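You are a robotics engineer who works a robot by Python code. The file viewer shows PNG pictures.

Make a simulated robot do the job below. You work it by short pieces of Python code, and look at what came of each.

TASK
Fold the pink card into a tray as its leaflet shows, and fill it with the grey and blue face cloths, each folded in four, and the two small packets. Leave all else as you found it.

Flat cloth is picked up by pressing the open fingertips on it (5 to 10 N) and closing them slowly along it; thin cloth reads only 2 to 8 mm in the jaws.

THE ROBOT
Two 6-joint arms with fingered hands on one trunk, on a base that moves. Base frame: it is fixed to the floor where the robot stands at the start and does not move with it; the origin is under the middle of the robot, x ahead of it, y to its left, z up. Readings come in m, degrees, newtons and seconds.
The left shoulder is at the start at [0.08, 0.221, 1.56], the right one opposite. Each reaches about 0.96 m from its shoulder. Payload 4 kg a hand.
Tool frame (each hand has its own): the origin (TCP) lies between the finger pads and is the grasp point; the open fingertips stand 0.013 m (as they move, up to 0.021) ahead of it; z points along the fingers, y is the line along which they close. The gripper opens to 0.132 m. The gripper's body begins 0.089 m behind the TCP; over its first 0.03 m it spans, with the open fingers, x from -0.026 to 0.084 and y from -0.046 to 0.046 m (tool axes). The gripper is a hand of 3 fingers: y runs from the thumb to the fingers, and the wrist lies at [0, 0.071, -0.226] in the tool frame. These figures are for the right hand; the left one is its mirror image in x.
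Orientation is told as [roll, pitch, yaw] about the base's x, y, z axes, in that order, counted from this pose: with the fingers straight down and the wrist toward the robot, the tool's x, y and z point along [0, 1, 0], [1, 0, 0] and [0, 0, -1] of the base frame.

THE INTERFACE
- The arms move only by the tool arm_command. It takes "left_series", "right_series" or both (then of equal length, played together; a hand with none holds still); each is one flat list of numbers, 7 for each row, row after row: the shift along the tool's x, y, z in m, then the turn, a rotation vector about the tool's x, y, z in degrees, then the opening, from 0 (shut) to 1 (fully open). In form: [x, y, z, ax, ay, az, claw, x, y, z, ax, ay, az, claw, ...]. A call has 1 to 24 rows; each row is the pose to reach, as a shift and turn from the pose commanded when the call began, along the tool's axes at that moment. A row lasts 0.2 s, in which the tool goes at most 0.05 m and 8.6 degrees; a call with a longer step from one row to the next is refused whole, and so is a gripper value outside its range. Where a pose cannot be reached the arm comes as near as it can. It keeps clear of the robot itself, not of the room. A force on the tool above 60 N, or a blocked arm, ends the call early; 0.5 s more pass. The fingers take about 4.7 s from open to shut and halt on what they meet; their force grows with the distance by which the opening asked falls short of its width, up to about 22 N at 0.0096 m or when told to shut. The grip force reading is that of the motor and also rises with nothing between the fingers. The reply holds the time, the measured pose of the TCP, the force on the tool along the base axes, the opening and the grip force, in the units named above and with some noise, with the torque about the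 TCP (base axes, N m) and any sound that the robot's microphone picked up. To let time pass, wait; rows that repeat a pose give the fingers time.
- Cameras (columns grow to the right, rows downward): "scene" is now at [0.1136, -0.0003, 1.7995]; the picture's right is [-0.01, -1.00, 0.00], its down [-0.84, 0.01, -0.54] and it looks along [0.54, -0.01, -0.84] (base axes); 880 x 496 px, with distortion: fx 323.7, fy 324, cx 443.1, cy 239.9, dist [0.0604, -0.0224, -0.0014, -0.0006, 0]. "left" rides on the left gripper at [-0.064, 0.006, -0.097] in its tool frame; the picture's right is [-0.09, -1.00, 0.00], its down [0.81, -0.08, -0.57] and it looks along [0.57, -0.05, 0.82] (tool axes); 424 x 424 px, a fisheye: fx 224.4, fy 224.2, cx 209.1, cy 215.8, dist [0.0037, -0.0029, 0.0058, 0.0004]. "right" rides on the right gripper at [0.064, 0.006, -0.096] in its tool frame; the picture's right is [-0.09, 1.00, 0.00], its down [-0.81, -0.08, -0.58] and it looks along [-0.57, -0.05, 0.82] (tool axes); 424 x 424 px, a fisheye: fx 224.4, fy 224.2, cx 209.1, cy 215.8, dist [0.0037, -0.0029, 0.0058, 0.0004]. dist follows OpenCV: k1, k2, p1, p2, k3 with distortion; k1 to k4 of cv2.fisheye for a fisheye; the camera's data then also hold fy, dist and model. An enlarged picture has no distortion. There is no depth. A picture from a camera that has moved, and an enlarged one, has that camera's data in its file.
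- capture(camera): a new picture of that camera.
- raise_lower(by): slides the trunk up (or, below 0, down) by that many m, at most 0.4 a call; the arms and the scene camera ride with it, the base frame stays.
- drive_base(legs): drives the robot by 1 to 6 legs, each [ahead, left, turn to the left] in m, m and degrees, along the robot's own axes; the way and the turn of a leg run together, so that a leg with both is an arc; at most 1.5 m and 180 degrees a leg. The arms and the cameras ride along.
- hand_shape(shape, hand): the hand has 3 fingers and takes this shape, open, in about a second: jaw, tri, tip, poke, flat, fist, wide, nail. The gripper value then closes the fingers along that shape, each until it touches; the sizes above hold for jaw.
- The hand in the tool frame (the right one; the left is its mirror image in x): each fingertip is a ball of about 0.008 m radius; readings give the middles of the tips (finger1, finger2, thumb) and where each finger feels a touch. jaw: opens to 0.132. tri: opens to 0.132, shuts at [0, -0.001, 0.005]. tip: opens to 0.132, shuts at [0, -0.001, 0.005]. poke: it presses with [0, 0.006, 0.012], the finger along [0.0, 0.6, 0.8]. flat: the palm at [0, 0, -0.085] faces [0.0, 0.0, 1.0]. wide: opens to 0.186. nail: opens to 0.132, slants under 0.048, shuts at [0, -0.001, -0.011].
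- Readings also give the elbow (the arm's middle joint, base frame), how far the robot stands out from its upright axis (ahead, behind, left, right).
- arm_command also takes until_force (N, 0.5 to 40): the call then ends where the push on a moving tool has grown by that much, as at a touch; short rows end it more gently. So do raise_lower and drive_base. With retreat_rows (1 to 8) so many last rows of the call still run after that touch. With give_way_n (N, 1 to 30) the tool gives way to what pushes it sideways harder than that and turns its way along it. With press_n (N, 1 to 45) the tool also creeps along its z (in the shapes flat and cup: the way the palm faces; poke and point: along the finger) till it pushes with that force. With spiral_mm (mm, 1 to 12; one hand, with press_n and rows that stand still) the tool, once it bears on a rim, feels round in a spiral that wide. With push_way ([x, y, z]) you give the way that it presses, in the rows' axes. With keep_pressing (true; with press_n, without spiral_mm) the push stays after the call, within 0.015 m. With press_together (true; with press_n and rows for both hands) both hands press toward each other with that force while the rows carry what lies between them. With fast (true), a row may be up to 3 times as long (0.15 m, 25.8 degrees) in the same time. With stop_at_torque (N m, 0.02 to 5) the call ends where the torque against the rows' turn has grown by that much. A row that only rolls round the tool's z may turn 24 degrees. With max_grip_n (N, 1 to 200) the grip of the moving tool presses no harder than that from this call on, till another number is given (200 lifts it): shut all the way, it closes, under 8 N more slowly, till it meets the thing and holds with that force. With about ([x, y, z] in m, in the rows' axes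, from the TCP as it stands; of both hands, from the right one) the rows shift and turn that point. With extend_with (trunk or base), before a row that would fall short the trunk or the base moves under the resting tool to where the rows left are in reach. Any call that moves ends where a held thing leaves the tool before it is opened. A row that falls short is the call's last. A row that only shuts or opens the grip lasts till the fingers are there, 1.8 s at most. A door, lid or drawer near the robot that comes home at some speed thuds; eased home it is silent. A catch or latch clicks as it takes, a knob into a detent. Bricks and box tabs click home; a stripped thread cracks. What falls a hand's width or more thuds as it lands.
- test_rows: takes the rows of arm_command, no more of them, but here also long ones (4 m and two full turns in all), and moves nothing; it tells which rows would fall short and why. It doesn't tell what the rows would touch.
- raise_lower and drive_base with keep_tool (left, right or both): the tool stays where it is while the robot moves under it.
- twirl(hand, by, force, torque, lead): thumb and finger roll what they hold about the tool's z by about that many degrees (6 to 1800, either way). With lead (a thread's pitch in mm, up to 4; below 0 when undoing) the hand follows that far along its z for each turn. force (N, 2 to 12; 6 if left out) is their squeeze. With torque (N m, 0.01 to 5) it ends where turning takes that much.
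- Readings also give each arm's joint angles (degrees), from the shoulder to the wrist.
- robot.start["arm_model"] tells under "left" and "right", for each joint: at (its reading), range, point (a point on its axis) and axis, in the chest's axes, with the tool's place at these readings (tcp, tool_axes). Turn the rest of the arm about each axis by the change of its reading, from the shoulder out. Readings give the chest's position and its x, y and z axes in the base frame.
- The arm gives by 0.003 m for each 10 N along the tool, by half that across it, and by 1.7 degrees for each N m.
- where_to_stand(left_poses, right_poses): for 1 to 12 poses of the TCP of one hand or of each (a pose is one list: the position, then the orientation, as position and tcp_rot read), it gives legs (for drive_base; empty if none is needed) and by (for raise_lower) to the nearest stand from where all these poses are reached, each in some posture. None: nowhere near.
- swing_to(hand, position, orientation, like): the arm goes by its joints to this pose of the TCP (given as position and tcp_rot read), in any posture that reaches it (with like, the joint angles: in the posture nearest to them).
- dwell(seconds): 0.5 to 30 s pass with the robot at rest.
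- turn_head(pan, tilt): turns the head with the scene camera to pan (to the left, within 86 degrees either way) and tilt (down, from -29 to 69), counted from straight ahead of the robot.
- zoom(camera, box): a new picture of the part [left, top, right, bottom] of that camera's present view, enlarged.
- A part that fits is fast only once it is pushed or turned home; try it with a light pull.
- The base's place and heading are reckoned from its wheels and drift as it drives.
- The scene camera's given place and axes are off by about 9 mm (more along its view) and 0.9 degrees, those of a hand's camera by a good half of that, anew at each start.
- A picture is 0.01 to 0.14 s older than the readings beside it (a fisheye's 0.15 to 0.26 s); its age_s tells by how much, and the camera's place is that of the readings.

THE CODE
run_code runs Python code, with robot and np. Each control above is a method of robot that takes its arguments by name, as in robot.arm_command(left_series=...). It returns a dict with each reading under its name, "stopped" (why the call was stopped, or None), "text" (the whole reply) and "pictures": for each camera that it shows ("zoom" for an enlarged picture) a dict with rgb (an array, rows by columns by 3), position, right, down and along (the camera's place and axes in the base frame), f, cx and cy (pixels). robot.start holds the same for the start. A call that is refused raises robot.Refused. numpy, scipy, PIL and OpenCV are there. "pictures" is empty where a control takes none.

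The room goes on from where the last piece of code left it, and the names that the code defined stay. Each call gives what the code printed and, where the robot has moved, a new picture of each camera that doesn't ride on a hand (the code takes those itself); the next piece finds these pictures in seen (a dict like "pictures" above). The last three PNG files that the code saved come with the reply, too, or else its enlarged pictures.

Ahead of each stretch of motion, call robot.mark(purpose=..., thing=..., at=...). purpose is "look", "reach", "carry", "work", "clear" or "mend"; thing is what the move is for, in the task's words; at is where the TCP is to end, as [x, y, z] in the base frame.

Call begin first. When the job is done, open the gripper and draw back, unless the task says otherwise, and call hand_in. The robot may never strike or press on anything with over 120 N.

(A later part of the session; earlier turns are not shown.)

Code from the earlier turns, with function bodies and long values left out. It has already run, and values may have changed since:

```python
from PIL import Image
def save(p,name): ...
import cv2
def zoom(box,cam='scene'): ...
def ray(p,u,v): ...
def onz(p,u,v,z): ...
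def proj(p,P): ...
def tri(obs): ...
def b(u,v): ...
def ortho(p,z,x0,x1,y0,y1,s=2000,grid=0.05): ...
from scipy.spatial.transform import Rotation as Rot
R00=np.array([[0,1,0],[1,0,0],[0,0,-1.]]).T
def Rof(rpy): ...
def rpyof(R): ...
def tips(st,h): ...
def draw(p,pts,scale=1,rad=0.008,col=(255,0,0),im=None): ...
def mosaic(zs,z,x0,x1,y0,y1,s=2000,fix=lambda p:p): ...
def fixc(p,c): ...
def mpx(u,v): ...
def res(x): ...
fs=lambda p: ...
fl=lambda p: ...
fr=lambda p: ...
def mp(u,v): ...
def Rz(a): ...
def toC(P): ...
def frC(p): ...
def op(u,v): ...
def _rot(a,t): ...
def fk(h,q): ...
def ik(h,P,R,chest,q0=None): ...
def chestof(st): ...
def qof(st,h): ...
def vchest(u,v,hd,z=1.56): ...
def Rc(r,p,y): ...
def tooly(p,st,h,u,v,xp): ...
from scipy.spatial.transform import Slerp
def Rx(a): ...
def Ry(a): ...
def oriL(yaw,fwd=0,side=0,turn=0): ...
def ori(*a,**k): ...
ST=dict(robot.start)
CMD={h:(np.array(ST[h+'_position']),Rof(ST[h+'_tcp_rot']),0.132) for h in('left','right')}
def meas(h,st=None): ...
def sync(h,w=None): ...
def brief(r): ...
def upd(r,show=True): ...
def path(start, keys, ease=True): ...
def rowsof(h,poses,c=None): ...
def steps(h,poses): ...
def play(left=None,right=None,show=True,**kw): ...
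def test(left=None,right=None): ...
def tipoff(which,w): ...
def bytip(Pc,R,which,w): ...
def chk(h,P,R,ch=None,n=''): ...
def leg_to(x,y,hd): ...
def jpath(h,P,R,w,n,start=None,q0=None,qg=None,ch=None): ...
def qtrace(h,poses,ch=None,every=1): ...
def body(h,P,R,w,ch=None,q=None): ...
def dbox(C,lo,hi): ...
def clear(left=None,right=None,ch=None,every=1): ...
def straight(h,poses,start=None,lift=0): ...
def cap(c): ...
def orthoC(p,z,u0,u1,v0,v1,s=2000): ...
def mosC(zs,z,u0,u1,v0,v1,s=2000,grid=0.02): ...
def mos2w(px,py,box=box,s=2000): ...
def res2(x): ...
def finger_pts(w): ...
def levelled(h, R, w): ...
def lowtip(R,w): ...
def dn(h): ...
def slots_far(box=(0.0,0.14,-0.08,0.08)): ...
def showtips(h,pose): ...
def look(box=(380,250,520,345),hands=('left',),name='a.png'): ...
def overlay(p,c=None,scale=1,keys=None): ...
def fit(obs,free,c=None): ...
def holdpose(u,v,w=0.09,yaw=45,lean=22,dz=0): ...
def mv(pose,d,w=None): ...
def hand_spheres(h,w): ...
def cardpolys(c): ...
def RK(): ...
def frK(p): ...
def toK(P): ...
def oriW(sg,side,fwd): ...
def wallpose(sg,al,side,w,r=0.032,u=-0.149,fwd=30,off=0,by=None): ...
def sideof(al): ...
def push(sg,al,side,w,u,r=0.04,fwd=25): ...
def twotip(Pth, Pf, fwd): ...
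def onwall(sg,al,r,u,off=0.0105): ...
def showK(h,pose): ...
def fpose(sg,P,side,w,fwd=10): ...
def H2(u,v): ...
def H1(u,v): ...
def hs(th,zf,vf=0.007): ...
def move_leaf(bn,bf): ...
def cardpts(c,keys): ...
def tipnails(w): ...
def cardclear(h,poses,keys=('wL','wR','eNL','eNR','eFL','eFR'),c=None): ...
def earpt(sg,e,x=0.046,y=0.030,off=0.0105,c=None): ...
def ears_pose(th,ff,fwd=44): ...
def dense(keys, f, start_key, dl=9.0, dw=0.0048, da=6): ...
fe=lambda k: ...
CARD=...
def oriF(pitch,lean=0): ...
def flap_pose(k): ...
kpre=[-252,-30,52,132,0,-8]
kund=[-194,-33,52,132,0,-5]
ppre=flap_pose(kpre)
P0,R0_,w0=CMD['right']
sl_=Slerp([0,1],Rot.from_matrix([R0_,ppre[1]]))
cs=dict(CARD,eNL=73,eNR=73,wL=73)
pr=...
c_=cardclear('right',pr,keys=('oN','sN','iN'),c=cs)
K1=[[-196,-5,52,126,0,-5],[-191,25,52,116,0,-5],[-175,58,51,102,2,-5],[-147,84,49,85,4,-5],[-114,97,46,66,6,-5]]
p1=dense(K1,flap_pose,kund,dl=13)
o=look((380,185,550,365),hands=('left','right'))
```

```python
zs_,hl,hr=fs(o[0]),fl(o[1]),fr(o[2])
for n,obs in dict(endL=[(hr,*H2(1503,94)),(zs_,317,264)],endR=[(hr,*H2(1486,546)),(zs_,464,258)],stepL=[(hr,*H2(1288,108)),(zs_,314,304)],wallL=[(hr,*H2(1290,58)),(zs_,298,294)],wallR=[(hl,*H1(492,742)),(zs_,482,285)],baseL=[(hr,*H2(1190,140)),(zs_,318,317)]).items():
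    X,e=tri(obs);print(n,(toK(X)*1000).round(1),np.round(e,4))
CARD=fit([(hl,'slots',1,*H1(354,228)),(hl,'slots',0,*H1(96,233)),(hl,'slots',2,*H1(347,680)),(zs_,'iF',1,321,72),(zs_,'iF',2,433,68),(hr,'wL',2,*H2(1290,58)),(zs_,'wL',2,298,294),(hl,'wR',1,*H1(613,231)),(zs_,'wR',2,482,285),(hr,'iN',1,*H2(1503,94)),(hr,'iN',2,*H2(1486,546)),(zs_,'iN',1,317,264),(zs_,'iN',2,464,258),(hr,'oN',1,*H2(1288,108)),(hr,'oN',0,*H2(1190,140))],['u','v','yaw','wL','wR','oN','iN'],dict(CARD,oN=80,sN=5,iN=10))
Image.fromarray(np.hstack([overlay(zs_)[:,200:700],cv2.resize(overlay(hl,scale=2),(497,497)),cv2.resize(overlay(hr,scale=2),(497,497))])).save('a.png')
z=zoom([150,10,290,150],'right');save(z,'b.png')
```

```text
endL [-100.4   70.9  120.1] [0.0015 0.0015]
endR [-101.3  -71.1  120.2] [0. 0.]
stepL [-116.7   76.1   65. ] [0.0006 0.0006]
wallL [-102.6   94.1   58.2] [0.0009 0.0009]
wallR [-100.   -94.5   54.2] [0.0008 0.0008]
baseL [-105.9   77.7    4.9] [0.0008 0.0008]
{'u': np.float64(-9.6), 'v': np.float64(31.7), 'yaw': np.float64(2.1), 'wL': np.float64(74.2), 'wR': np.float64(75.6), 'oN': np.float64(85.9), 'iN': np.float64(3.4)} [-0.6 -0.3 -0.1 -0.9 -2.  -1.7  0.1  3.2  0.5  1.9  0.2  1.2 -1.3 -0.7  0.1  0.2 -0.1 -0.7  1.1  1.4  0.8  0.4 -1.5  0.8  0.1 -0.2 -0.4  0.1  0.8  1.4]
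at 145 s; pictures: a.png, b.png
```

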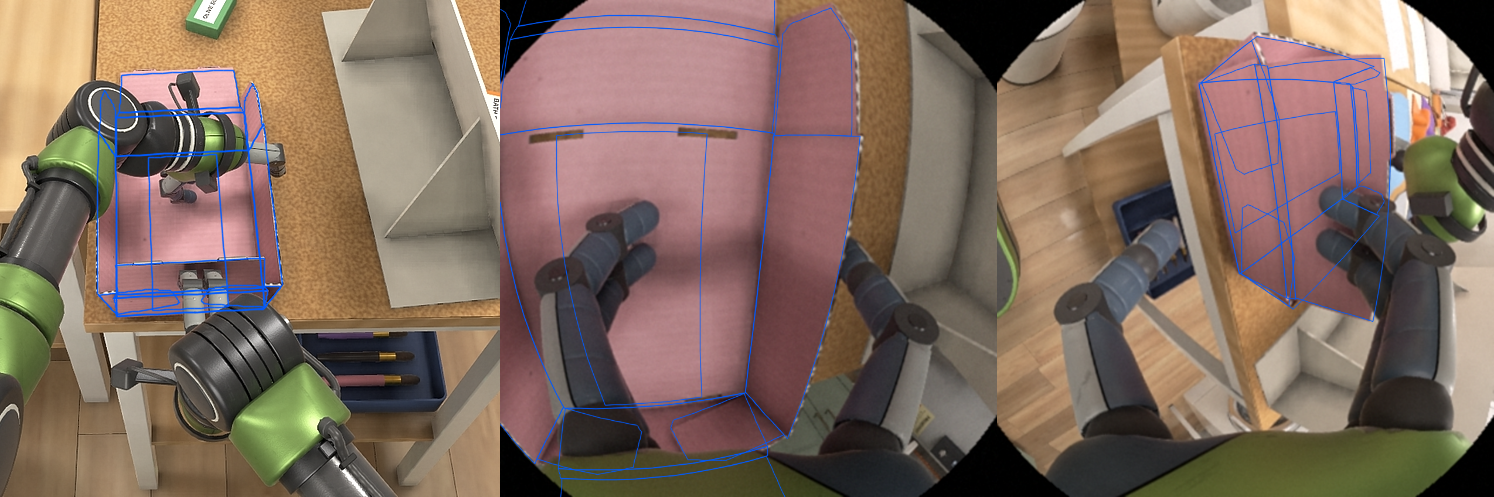

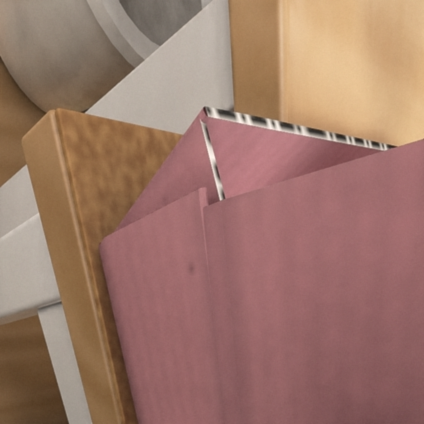

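```python
HE,SW,HI=0.060,0.006,0.0555
sync('left',0.0855)
P0,R0_,w0=CMD['left']
robot.mark(purpose='work',thing='pink card, right long wall',at=[float(x) for x in P0+RK()@[0,0.005,0]])
r=play(path(CMD['left'],[(P0+RK()@[0,0.005,0.0005],R0_,0.0715,4)],ease=False),press_n=15,push_way=dn('left'),keep_pressing=True);sync('left',0.0715)
print((toK(tips(ST,'left'))*1000).round(1))
def innerball(phi,rho=0.034,off=0.0115):
    a=np.radians(phi);se=np.array([-0.1025+SW*np.sin(a/2),HE+SW*np.cos(a/2)])
    return (se+rho*np.array([np.sin(a),np.cos(a)])+off*np.array([-np.cos(a),np.sin(a)]))*1000
for ph in(0,20,45,70,90,110,135,160,180): print(ph,innerball(ph).round(1))
def pinch_pose(k):
    fu,fz,tu,tz,lean,v=k;d=np.array([fu-tu,fz-tz]);w=max(np.linalg.norm(d)-17,0)/1000;pitch=np.degrees(np.arctan2(d[1],d[0]))
    R=oriF(pitch,lean);return frK([fu/1000,v/1000,fz/1000])-R@tipoff('fingers',w),R,w
kk=[-114,97,-171.7,37.3,6,-5]
K2=[[-100,101,-153,41,8,-5],[-84,98,-135,41,10,-5],[-70,89,-122,39,12,-5],[-63,76,-115.5,37,12,-5]]
p2=dense(K2,pinch_pose,kk,dl=7)
for p in p2: showK('right',p)
clear(None,p2[::3]+p2[-1:])
r=play(right=p2)
print((toK(tips(ST,'right'))*1000).round(1),ST['right_fingertips'])
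o=look((380,185,550,365),hands=('left','right'))
```

```text
t=146.0 stopped=None
 left C[ 32.3 -15.7  28. ] w=0.0558 F[ 0.2 -1.6  5. ] g=1.7 q=[-14.  24.  51.  64. -58.  73.]
 right C[-156.2   24.    71. ] w=0.0655 F[-1.1  0.3  0.3] g=0.0 q=[-38.  -9. 103.   2. -86.  36.]
  | left_still pressing with: 15
  | left_touch: [-, [0.0165, 0.0373, 0.0138], [0.0006, -0.0369, -0.0182]]
  | right_touch: [[0.0125, 0.0457, 0.0116], [-0.0105, 0.044, 0.0128], -]
  | left joints allow a turn about the tool's z of: [90.0, -50.0]
[[ 52.7 -17.3  15. ]
 [ 29.8 -16.9   9.6]
 [ 40.8 -86.1  37.2]]
0 [-114.  100.]
20 [-100.6  101.8]
45 [-84.3  97.7]
70 [-71.   87.4]
90 [-64.3  75.7]
110 [-61.7  62.6]
135 [-64.8  46.4]
160 [-74.2  33. ]
180 [-85.  26.]
[array([-165.,    2.,   40.]), array([-109.,    7.,  101.]), array([-109.,  -17.,   98.])] 0.0648
[array([-158.,    3.,   42.]), array([-103.,    7.,  102.]), array([-103.,  -17.,   99.])] 0.0636
[array([-150.,    4.,   42.]), array([-97.,   7., 103.]), array([-97., -17.,  99.])] 0.0626
[array([-143.,    4.,   42.]), array([-91.,   7., 102.]), array([-91., -17.,  98.])] 0.0612
[array([-137.,    5.,   43.]), array([-85.,   7., 100.]), array([-85., -17.,  96.])] 0.0597
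[array([-130.,    5.,   42.]), array([-78.,   7.,  98.]), array([-78., -17.,  93.])] 0.0581
[array([-125.,    5.,   41.]), array([-72.,   7.,  94.]), array([-72., -17.,  89.])] 0.0561
[array([-120.,    4.,   40.]), array([-67.,   7.,  87.]), array([-67., -17.,  82.])] 0.0528
[array([-116.,    3.,   39.]), array([-63.,   7.,  78.]), array([-63., -17.,  74.])] 0.0484
i | L leaf table spray ikerr q5 | R leaf table spray ikerr q5 | hands
[[  0 144   1 107   0 -57 217  60 278   0 -84  59]
 [  1 144   1 107   0 -57 204  47 266   0 -81  44]
 [  2 144   1 107   0 -57 178  38 255   0 -84  27]
 [  3 144   1 107   0 -57 159  34 249   0 -92  18]]
t=148.5 stopped=None
 left C[ 32.9 -15.2  26.7] w=0.0602 F[-3.  -0.3 14.3] g=0.7 q=[-14.  25.  49.  64. -57.  73.]
 right C[-102.3   27.2   62.5] w=0.0475 F[-2.3  0.3  2.7] g=0.0 q=[-27.   1.  93.  12. -92.  26.]
  | left_still pressing with: 15
  | left_touch: [-, [0.0155, 0.0358, 0.0131], [0.0004, -0.0391, -0.0176]]
  | right_touch: [-, [-0.0157, 0.0325, 0.0148], -]
  | right joints allow a turn about the tool's z of: [130.0, -210.0]
[[ -64.5    6.7   79.8]
 [ -63.6  -16.6   75.5]
 [-117.     3.4   40.3]] [[0.0114, 0.0318, 0.0048], [-0.0123, 0.033, 0.0047], [-0.0002, -0.0329, 0.0037]]
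at 149 s; pictures: scene, a.png, h.png
```

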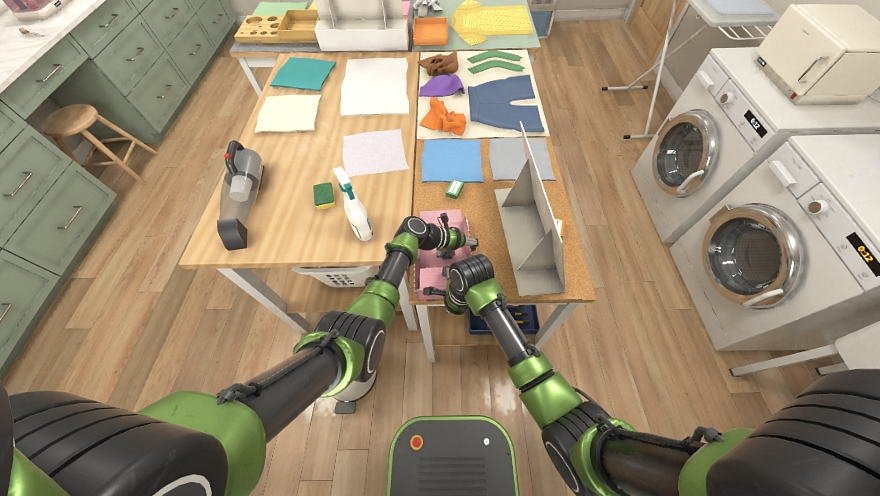

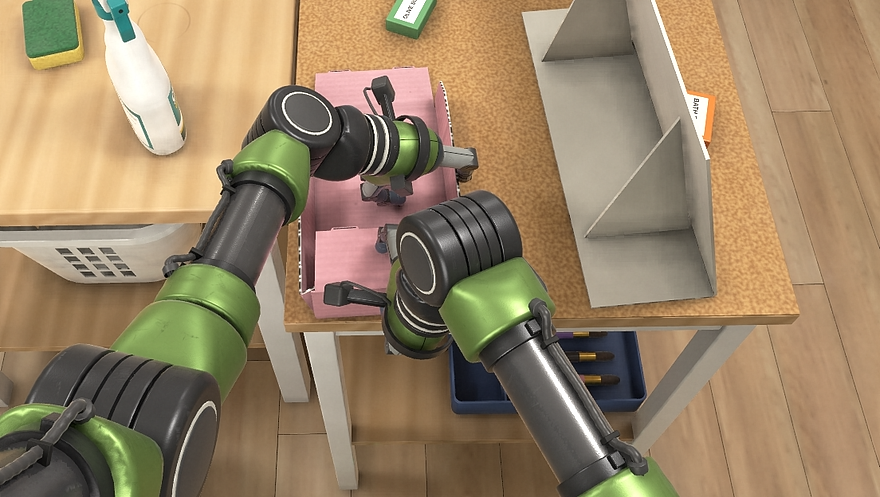

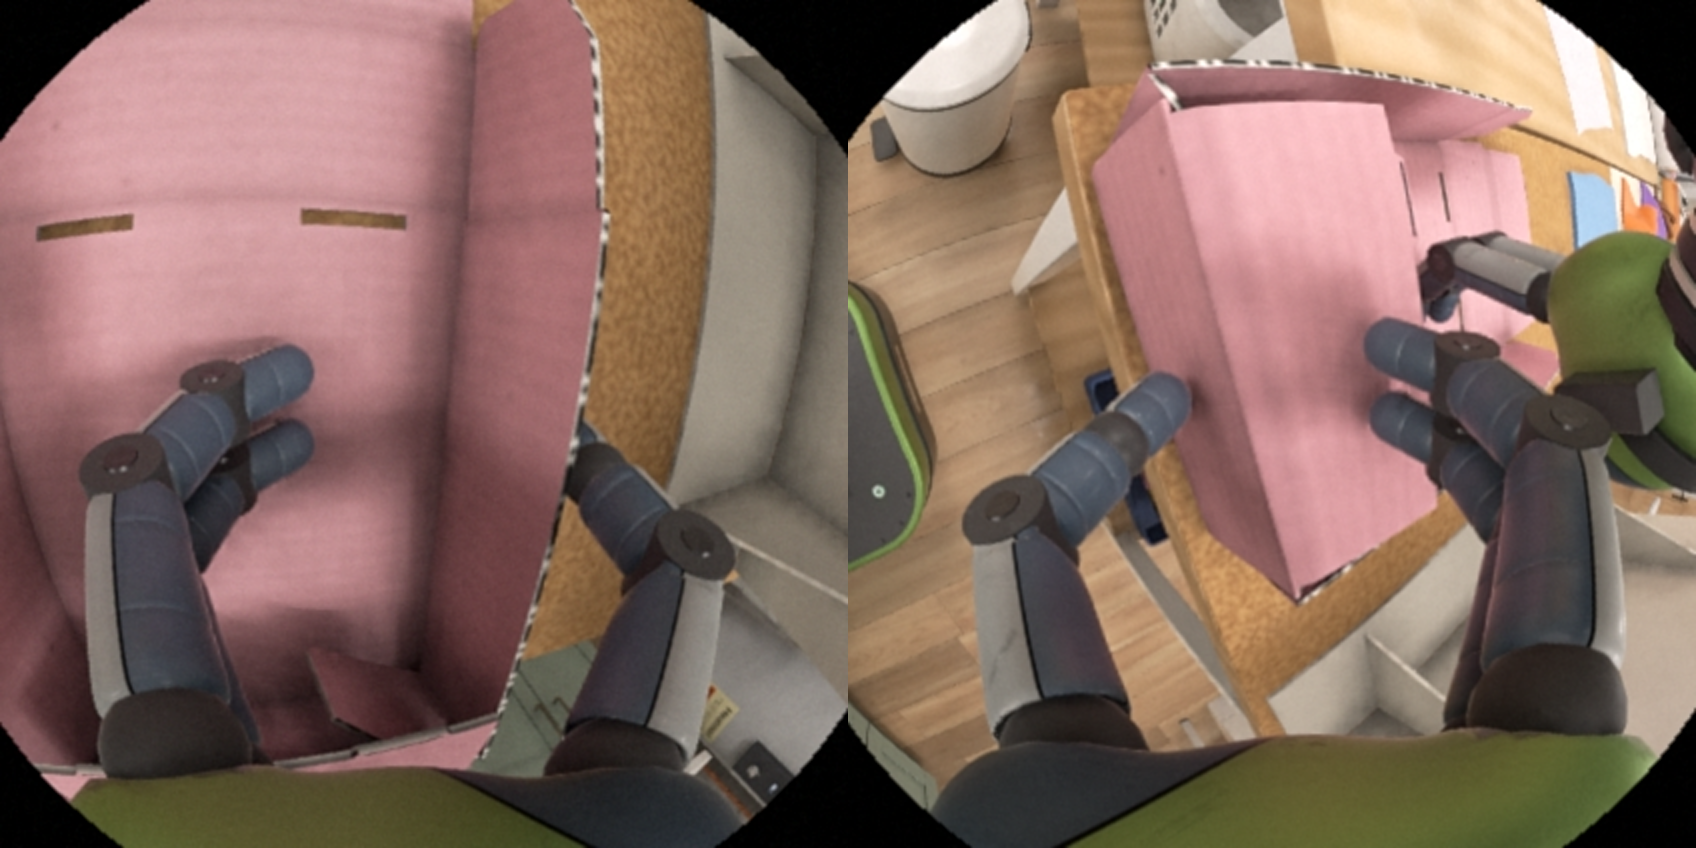

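```python
zs_,hl,hr=fs(o[0]),fl(o[1]),fr(o[2])
zq=zoom([110,290,270,400],'left');zq2=zoom([0,290,140,410],'left')
Image.fromarray(np.hstack([zq2['rgb'],zq['rgb']])).resize((1696,848),Image.LANCZOS).save('b.png')
for n,obs in dict(endL=[(hr,*H2(1383,104)),(zs_,316,231)],endR=[(hr,*H2(1437,503)),(hl,*H1(495,717))],stepL=[(hr,*H2(1168,105)),(zs_,312,292)],wallL=[(hr,*H2(1152,68)),(zs_,301,291)]).items():
    X,e=tri(obs);print(n,(toK(X)*1000).round(1),np.round(e,4))
CARD=fit([(hl,'slots',1,*H1(353,219)),(hl,'slots',0,*H1(85,228)),(zs_,'iF',1,315,73),(zs_,'iF',2,428,67),(hr,'wL',2,*H2(1152,68)),(zs_,'wL',2,301,291),(hl,'wR',1,*H1(604,212)),(hr,'wR',2,*H2(1298,600)),(hr,'iN',1,*H2(1383,104)),(hr,'iN',2,*H2(1437,503)),(zs_,'iN',1,316,231),(hl,'iN',2,*H1(495,717)),(hr,'oN',1,*H2(1168,105)),(hr,'oN',0,*H2(1094,165)),(hl,'eNR',4,*H1(308,652))],['u','v','yaw','wL','wR','oN','iN','eNR'],dict(CARD,oN=90,sN=45,iN=45,eNR=120,eNL=90))
Image.fromarray(np.hstack([overlay(zs_)[:,200:700],cv2.resize(overlay(hl,scale=2),(497,497)),cv2.resize(overlay(hr,scale=2),(497,497))])).save('a.png')
```

```text
endL [-40.2  75.   73.7] [0.0012 0.0012]
endR [-35.9 -66.2  71.9] [0.0013 0.0013]
stepL [-103.1   79.1   63.3] [0.0001 0.0001]
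wallL [-102.4   90.4   61.9] [0.0014 0.0014]
{'u': np.float64(-9.6), 'v': np.float64(36.6), 'yaw': np.float64(2.7), 'wL': np.float64(81.4), 'wR': np.float64(84.5), 'oN': np.float64(93.4), 'iN': np.float64(33.3), 'eNR': np.float64(127.5)} [-1.  -0.6 -0.7 -1.5  0.6  2.6 -0.4  2.6  1.2  0.8 -0.8  1.9 -0.5 -0.2  0.9  2.9 -0.1  1.2 -0.3  2.2 -1.4  0.5 -1.3  0.4  2.2 -1.5  2.4  1.6 -1.5 -1.3]
at 149 s; pictures: b.png, a.png
```

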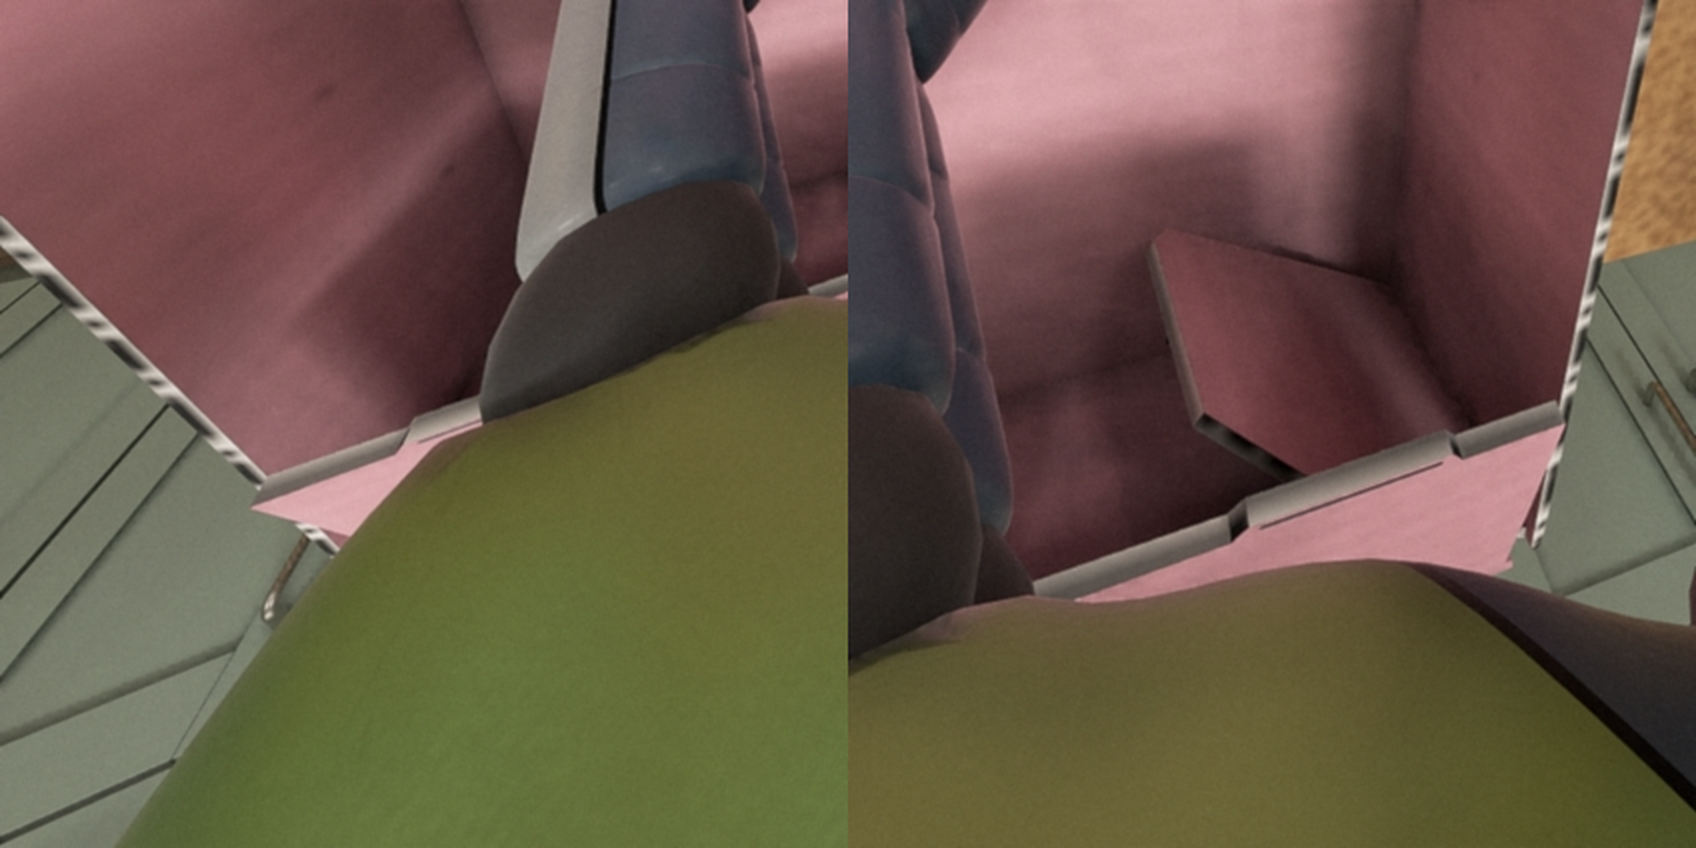

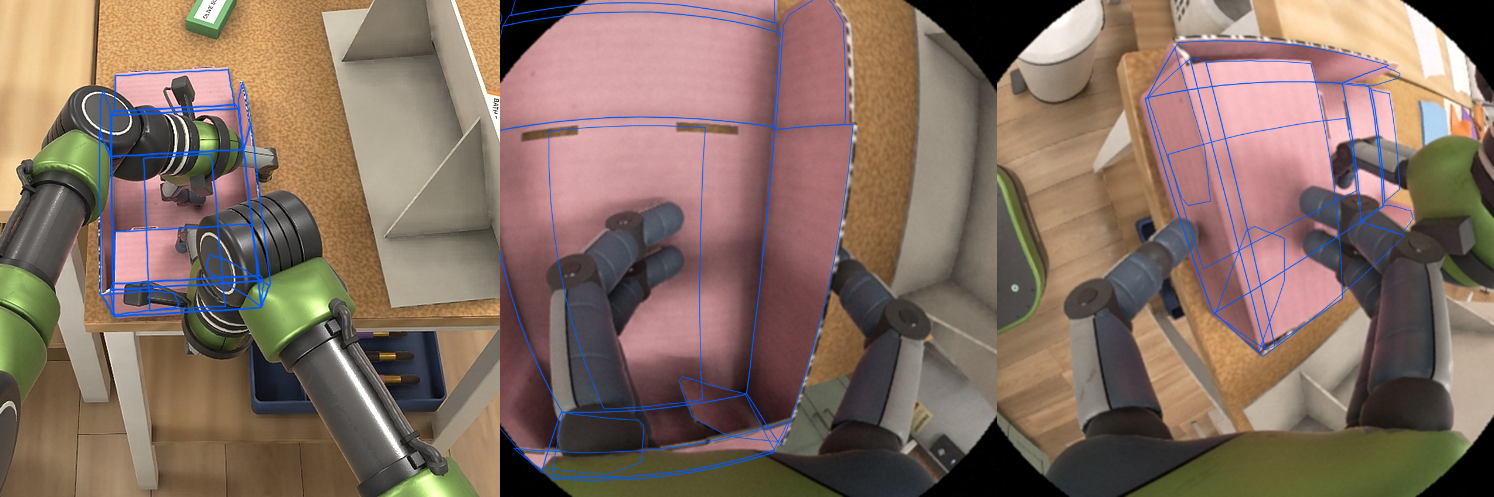

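```python
kk=[-63.2,76,-115.5,37,12,-10]
K3=[[-69,71,-121,35,13,-9],[-71,62,-121,32,14,-8]]
p3=dense(K3,pinch_pose,kk,dl=4)
K4=[[-70,48,-118,26,15,-7],[-76,36,-116,22,15,-6],[-86,30,-114,21,15,-5]]
p4=dense(K4,pinch_pose,K3[-1],dl=5)
for p in [CMD['right']]+p3+p4[::2]+p4[-1:]: showK('right',p)
clear(None,p3[::2]+p4[::2]+p4[-1:]);test(None,p3+p4)
r=play(right=p3)
print((toK(tips(ST,'right'))*1000).round(1),ST['right_fingertips'])
o=look((380,185,550,365),hands=('left','right'))
```

```text
[array([-116.,   -1.,   39.]), array([-63.,   3.,  78.]), array([-63., -21.,  74.])] 0.0484
[array([-119.,   -2.,   38.]), array([-66.,   2.,  77.]), array([-66., -21.,  72.])] 0.0479
[array([-122.,   -1.,   37.]), array([-69.,   3.,  74.]), array([-69., -21.,  69.])] 0.0466
[array([-122.,   -1.,   35.]), array([-70.,   3.,  70.]), array([-70., -20.,  64.])] 0.0436
[array([-122.,   -1.,   34.]), array([-71.,   4.,  65.]), array([-71., -20.,  59.])] 0.0413
[array([-120.,   -1.,   31.]), array([-70.,   4.,  58.]), array([-70., -19.,  52.])] 0.0389
[array([-117.,   -2.,   25.]), array([-72.,   5.,  45.]), array([-72., -18.,  39.])] 0.0316
[array([-116.,   -3.,   23.]), array([-78.,   6.,  37.]), array([-78., -17.,  31.])] 0.022
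[array([-114.,   -3.,   22.]), array([-86.,   7.,  33.]), array([-86., -17.,  27.])] 0.0124
[array([-114.,   -3.,   22.]), array([-86.,   7.,  33.]), array([-86., -17.,  27.])] 0.0124
i | L leaf table spray ikerr q5 | R leaf table spray ikerr q5 | hands
[[   0  144    1  107    0  -57  155   33  251    0  -92   20]
 [   1  144    1  107    0  -57  150   31  253    0  -94   23]
 [   2  144    1  107    0  -57  140   26  252    0  -98   19]
 [   3  144    1  107    0  -57  135   20  252    0 -102   18]
 [   4  144    1  107    0  -57  131   17  253    0 -104   23]
 [   5  144    1  107    0  -57  132   17  255    0 -104   28]
 [   6  144    1  107    0  -57  132   17  255    0 -104   28]]
right [0.005 3.317]
every row is in reach
right fingertips at the last pose, as now bent (base frame): [[0.635, 0.443, 0.881], [0.633, 0.42, 0.875], [0.572, 0.447, 0.86]]
t=150.4 stopped=None
 left C[ 32.9 -14.7  26.4] w=0.0595 F[-2.4  1.4 13.5] g=0.2 q=[-14.  25.  50.  64. -57.  73.]
 right C[-107.8   26.7   53.9] w=0.0415 F[ 1.  -0.3  5.3] g=0.1 q=[-25.   3.  91.  16. -96.  22.]
  | left_still pressing with: 15
  | left_touch: [-, [0.0161, 0.036, 0.0133], [-0.0007, -0.0377, -0.0186]]
  | right_touch: [-, [-0.0159, 0.0339, 0.0144], -]
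  | right joints allow a turn about the tool's z of: [130.0, -200.0]
[[ -72.1    4.1   67.1]
 [ -67.   -19.9   62.5]
 [-121.1    0.2   34.3]] [[0.0122, 0.0281, 0.0048], [-0.0122, 0.0331, 0.0063], [0.0005, -0.0299, 0.0056]]
at 150 s; pictures: scene, a.png, h.png
```

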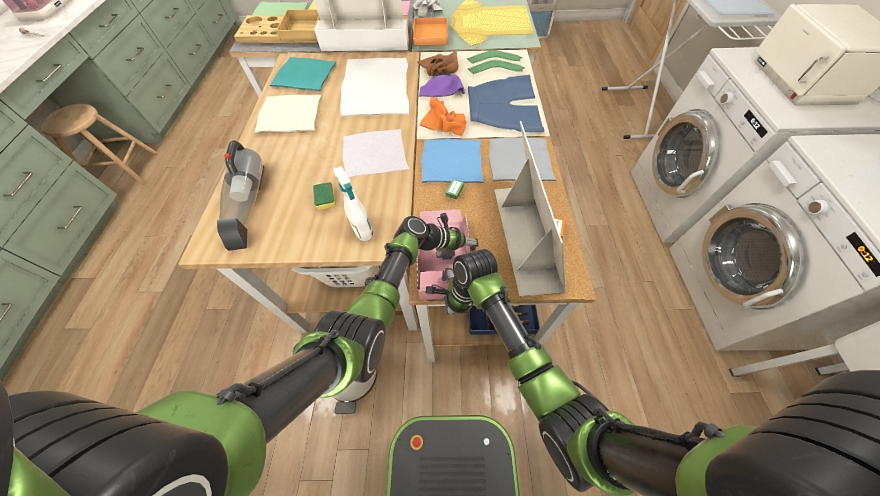

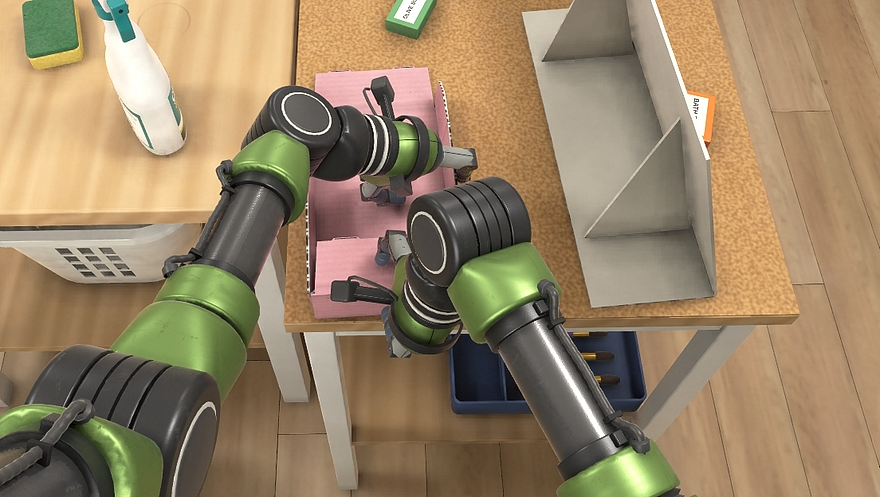

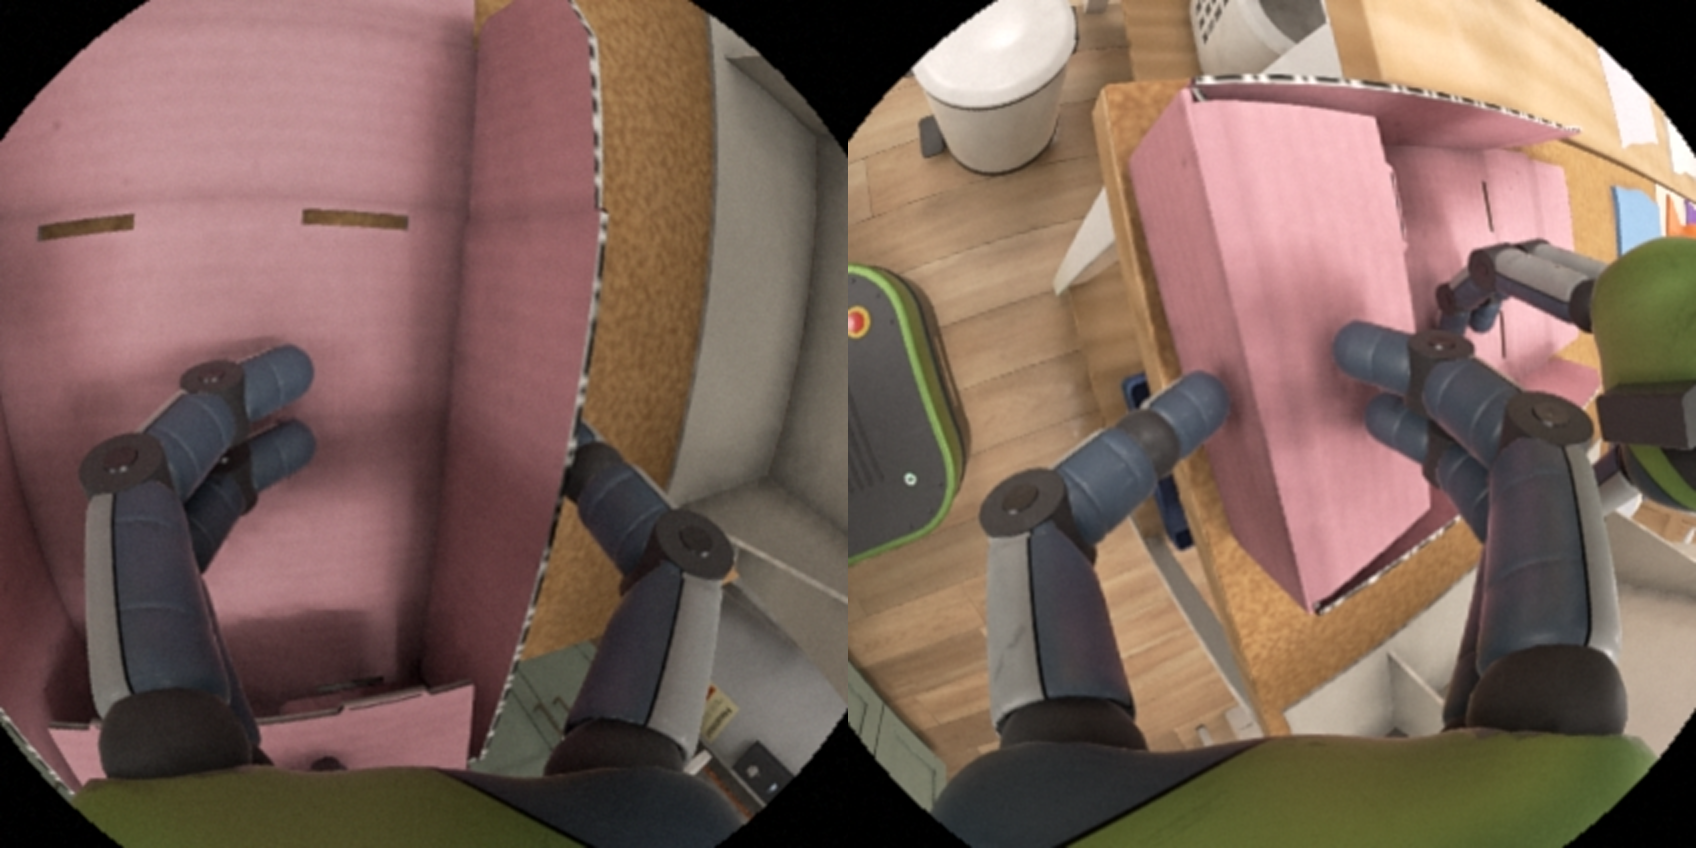

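```python
r=play(right=p4)
print((toK(tips(ST,'right'))*1000).round(1),ST['right_fingertips'])
o=look((380,185,550,365),hands=('left','right'))
zq=zoom([110,290,270,400],'left');zq2=zoom([0,290,140,410],'left')
Image.fromarray(np.hstack([zq2['rgb'],zq['rgb']])).resize((1696,848),Image.LANCZOS).save('b.png')
```

```text
t=152.4 stopped=None
 left C[ 32.9 -13.9  25.7] w=0.0590 F[-2.3  2.3 14. ] g=0.9 q=[-14.  24.  50.  64. -57.  73.]
 right C[-109.3   27.1   31.3] w=0.0338 F[3.5 0.1 2.4] g=9.3 q=[ -22.   10.   78.   22. -105.   19.]
  | left_still pressing with: 15
  | left_touch: [-, [0.016, 0.0345, 0.0129], [-0.0015, -0.0386, -0.0187]]
  | right_touch: [[0.0107, 0.0162, 0.0059], [-0.0126, 0.0202, 0.0073], -]
  | right joints allow a turn about the tool's z of: [140.0, -190.0]
[[ -75.8    5.5   37.9]
 [ -73.4  -17.5   31.4]
 [-118.    -3.4   24.2]] [[0.0117, 0.0242, 0.0039], [-0.0122, 0.0265, 0.0047], [-0.0006, -0.0193, 0.0015]]
at 153 s; pictures: scene, a.png, h.png, b.png
```

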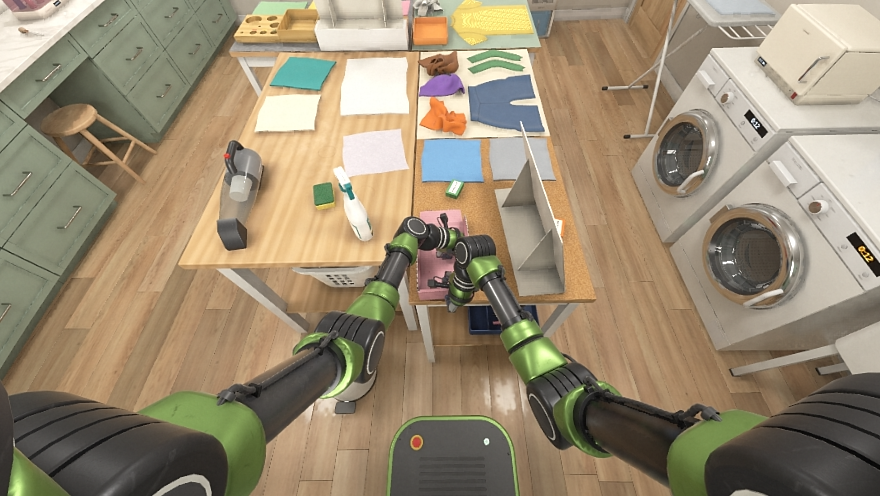

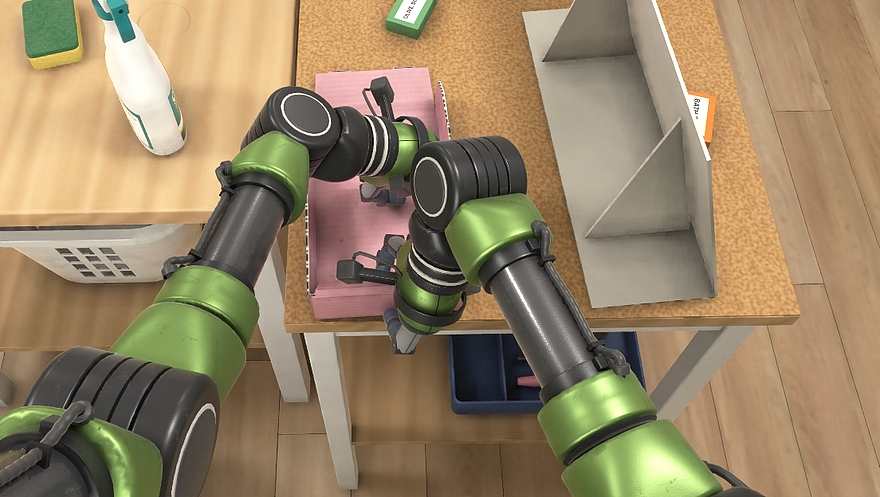

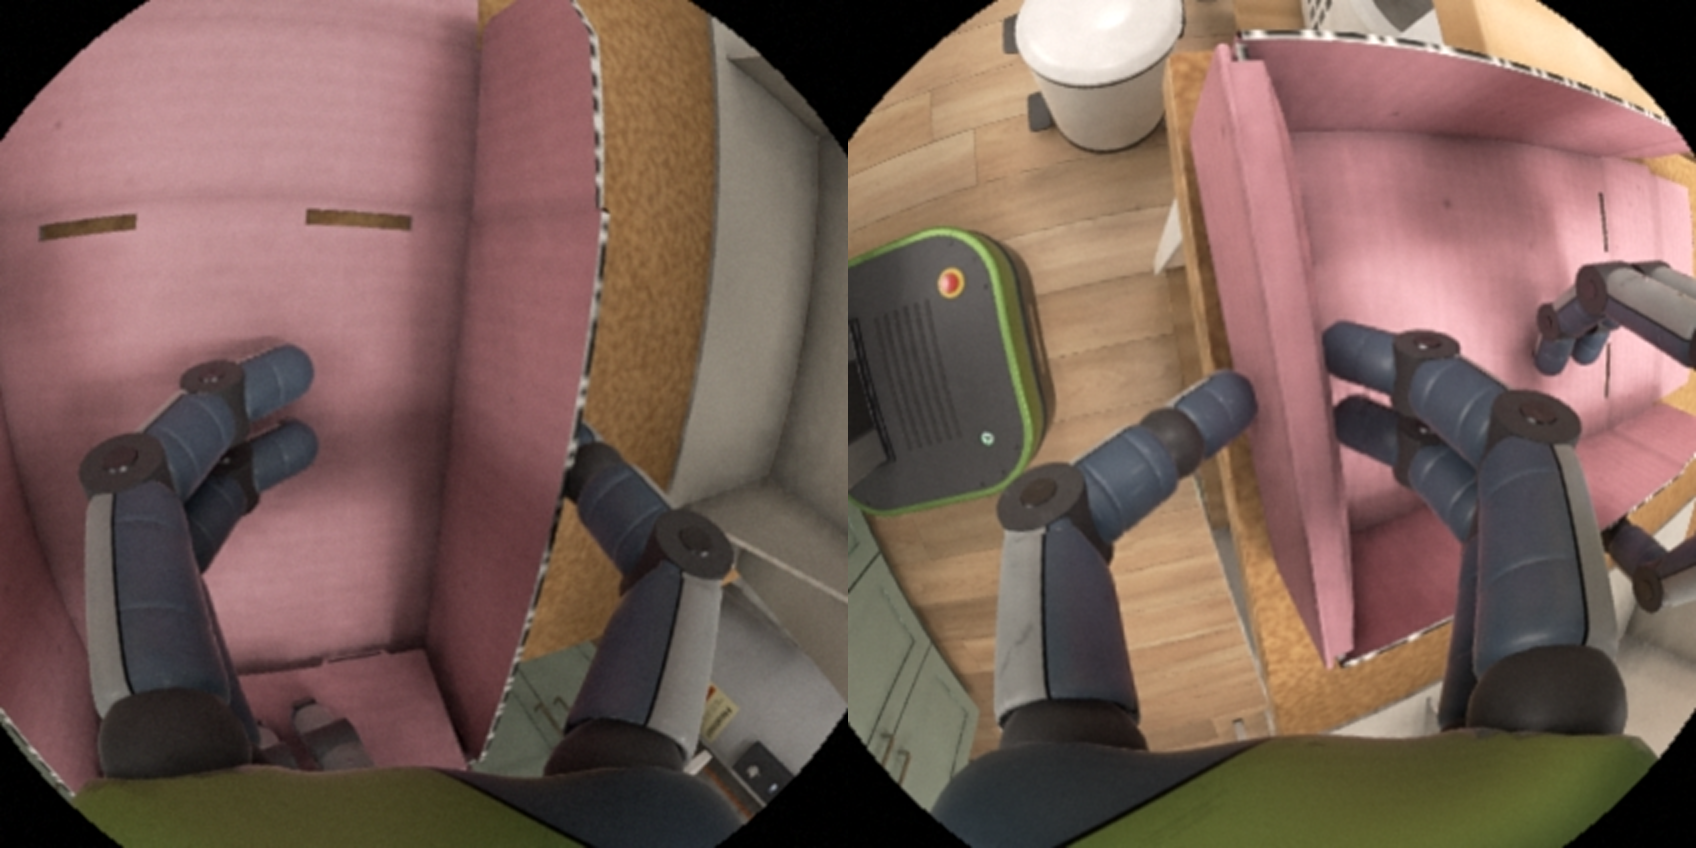

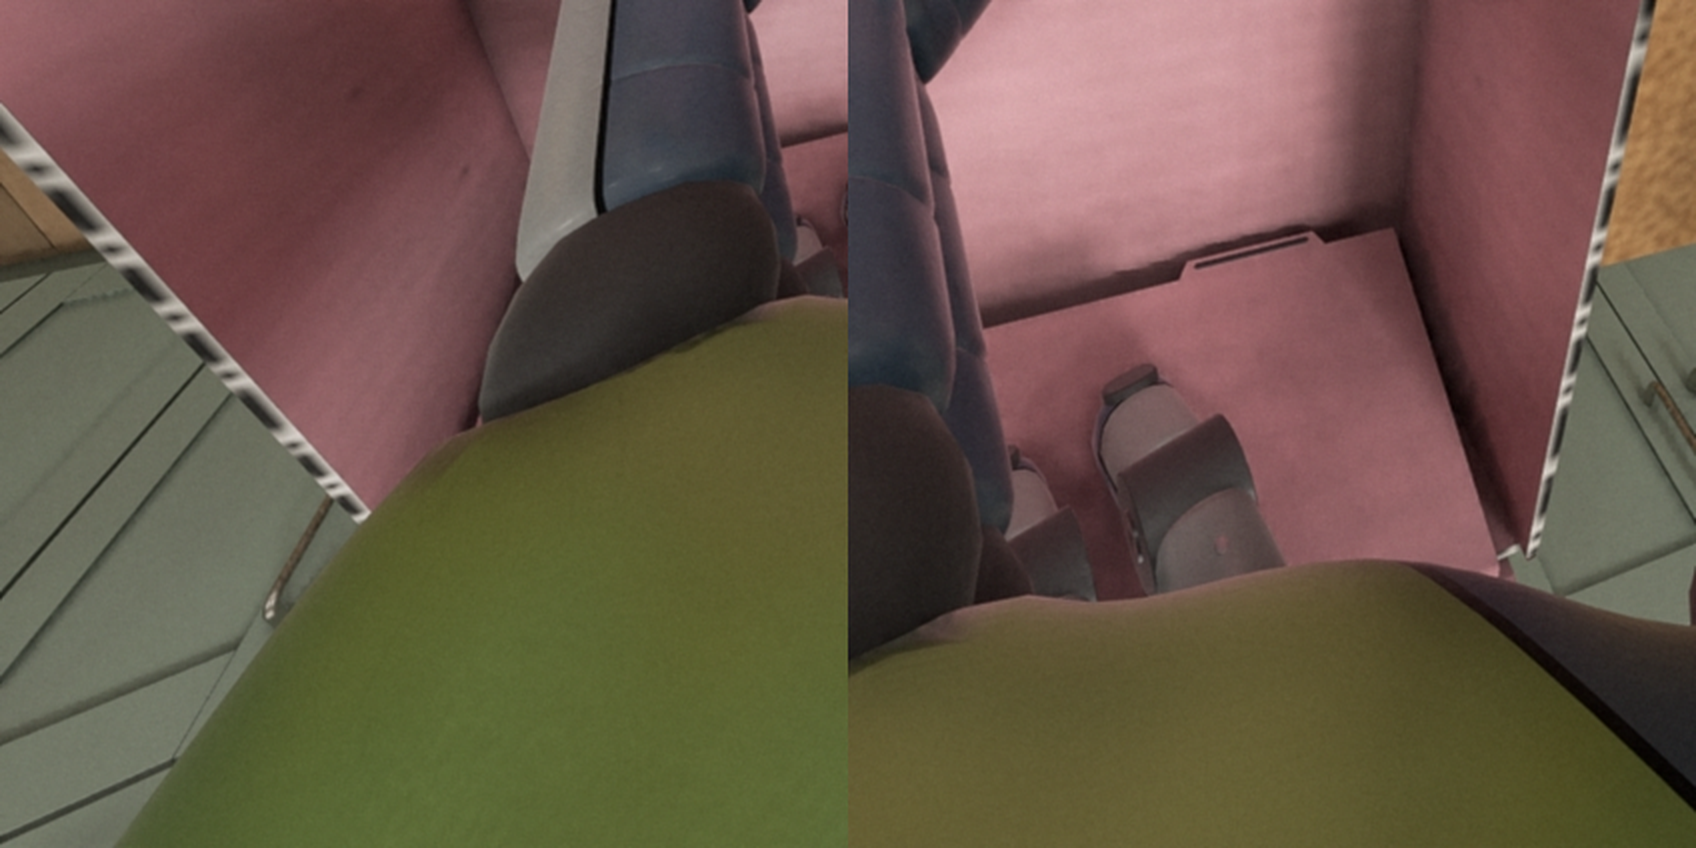

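```python
P0,R0_,w0=CMD['right']
r=play(right=[(P0,R0_,0.0)]*4,max_grip_n=22)
print((toK(tips(ST,'right'))*1000).round(1),ST['right_fingertips'])
o=look((380,185,550,365),hands=('left','right'))
zq=zoom([110,290,270,400],'left');zq2=zoom([140,0,260,150],'right')
Image.fromarray(np.hstack([zq2['rgb'],zq['rgb']])).resize((1696,848),Image.LANCZOS).save('b.png')
```

```text
t=154.3 stopped=None
 left C[ 32.9 -14.   25.7] w=0.0590 F[-1.5  2.7 15.5] g=1.0 q=[-14.  24.  50.  64. -57.  73.]
 right C[-110.3   27.    30.2] w=0.0203 F[ 2.8 -1.5  0.3] g=22.2 q=[ -22.   10.   78.   22. -105.   19.]
  | left_mean force: [-1.23, 2.87, 14.3]
  | left_still pressing with: 15
  | left_touch: [-, [0.0157, 0.035, 0.0121], [-0.001, -0.038, -0.0192]]
  | right_mean force: [2.8, -1.64, 0.2]
  | right_touch: [[0.0113, 0.0123, 0.0053], [-0.0117, 0.0146, 0.0049], [-0.0007, -0.0067, 0.0032]]
  | right joints allow a turn about the tool's z of: [140.0, -190.0]
[[ -83.5    6.7   33.7]
 [ -80.4  -16.6   28.3]
 [-111.4   -4.    25.8]] [[0.0121, 0.0168, 0.0049], [-0.0118, 0.0201, 0.0049], [-0.0004, -0.0112, 0.0012]]
at 154 s; pictures: scene, a.png, h.png, b.png
```

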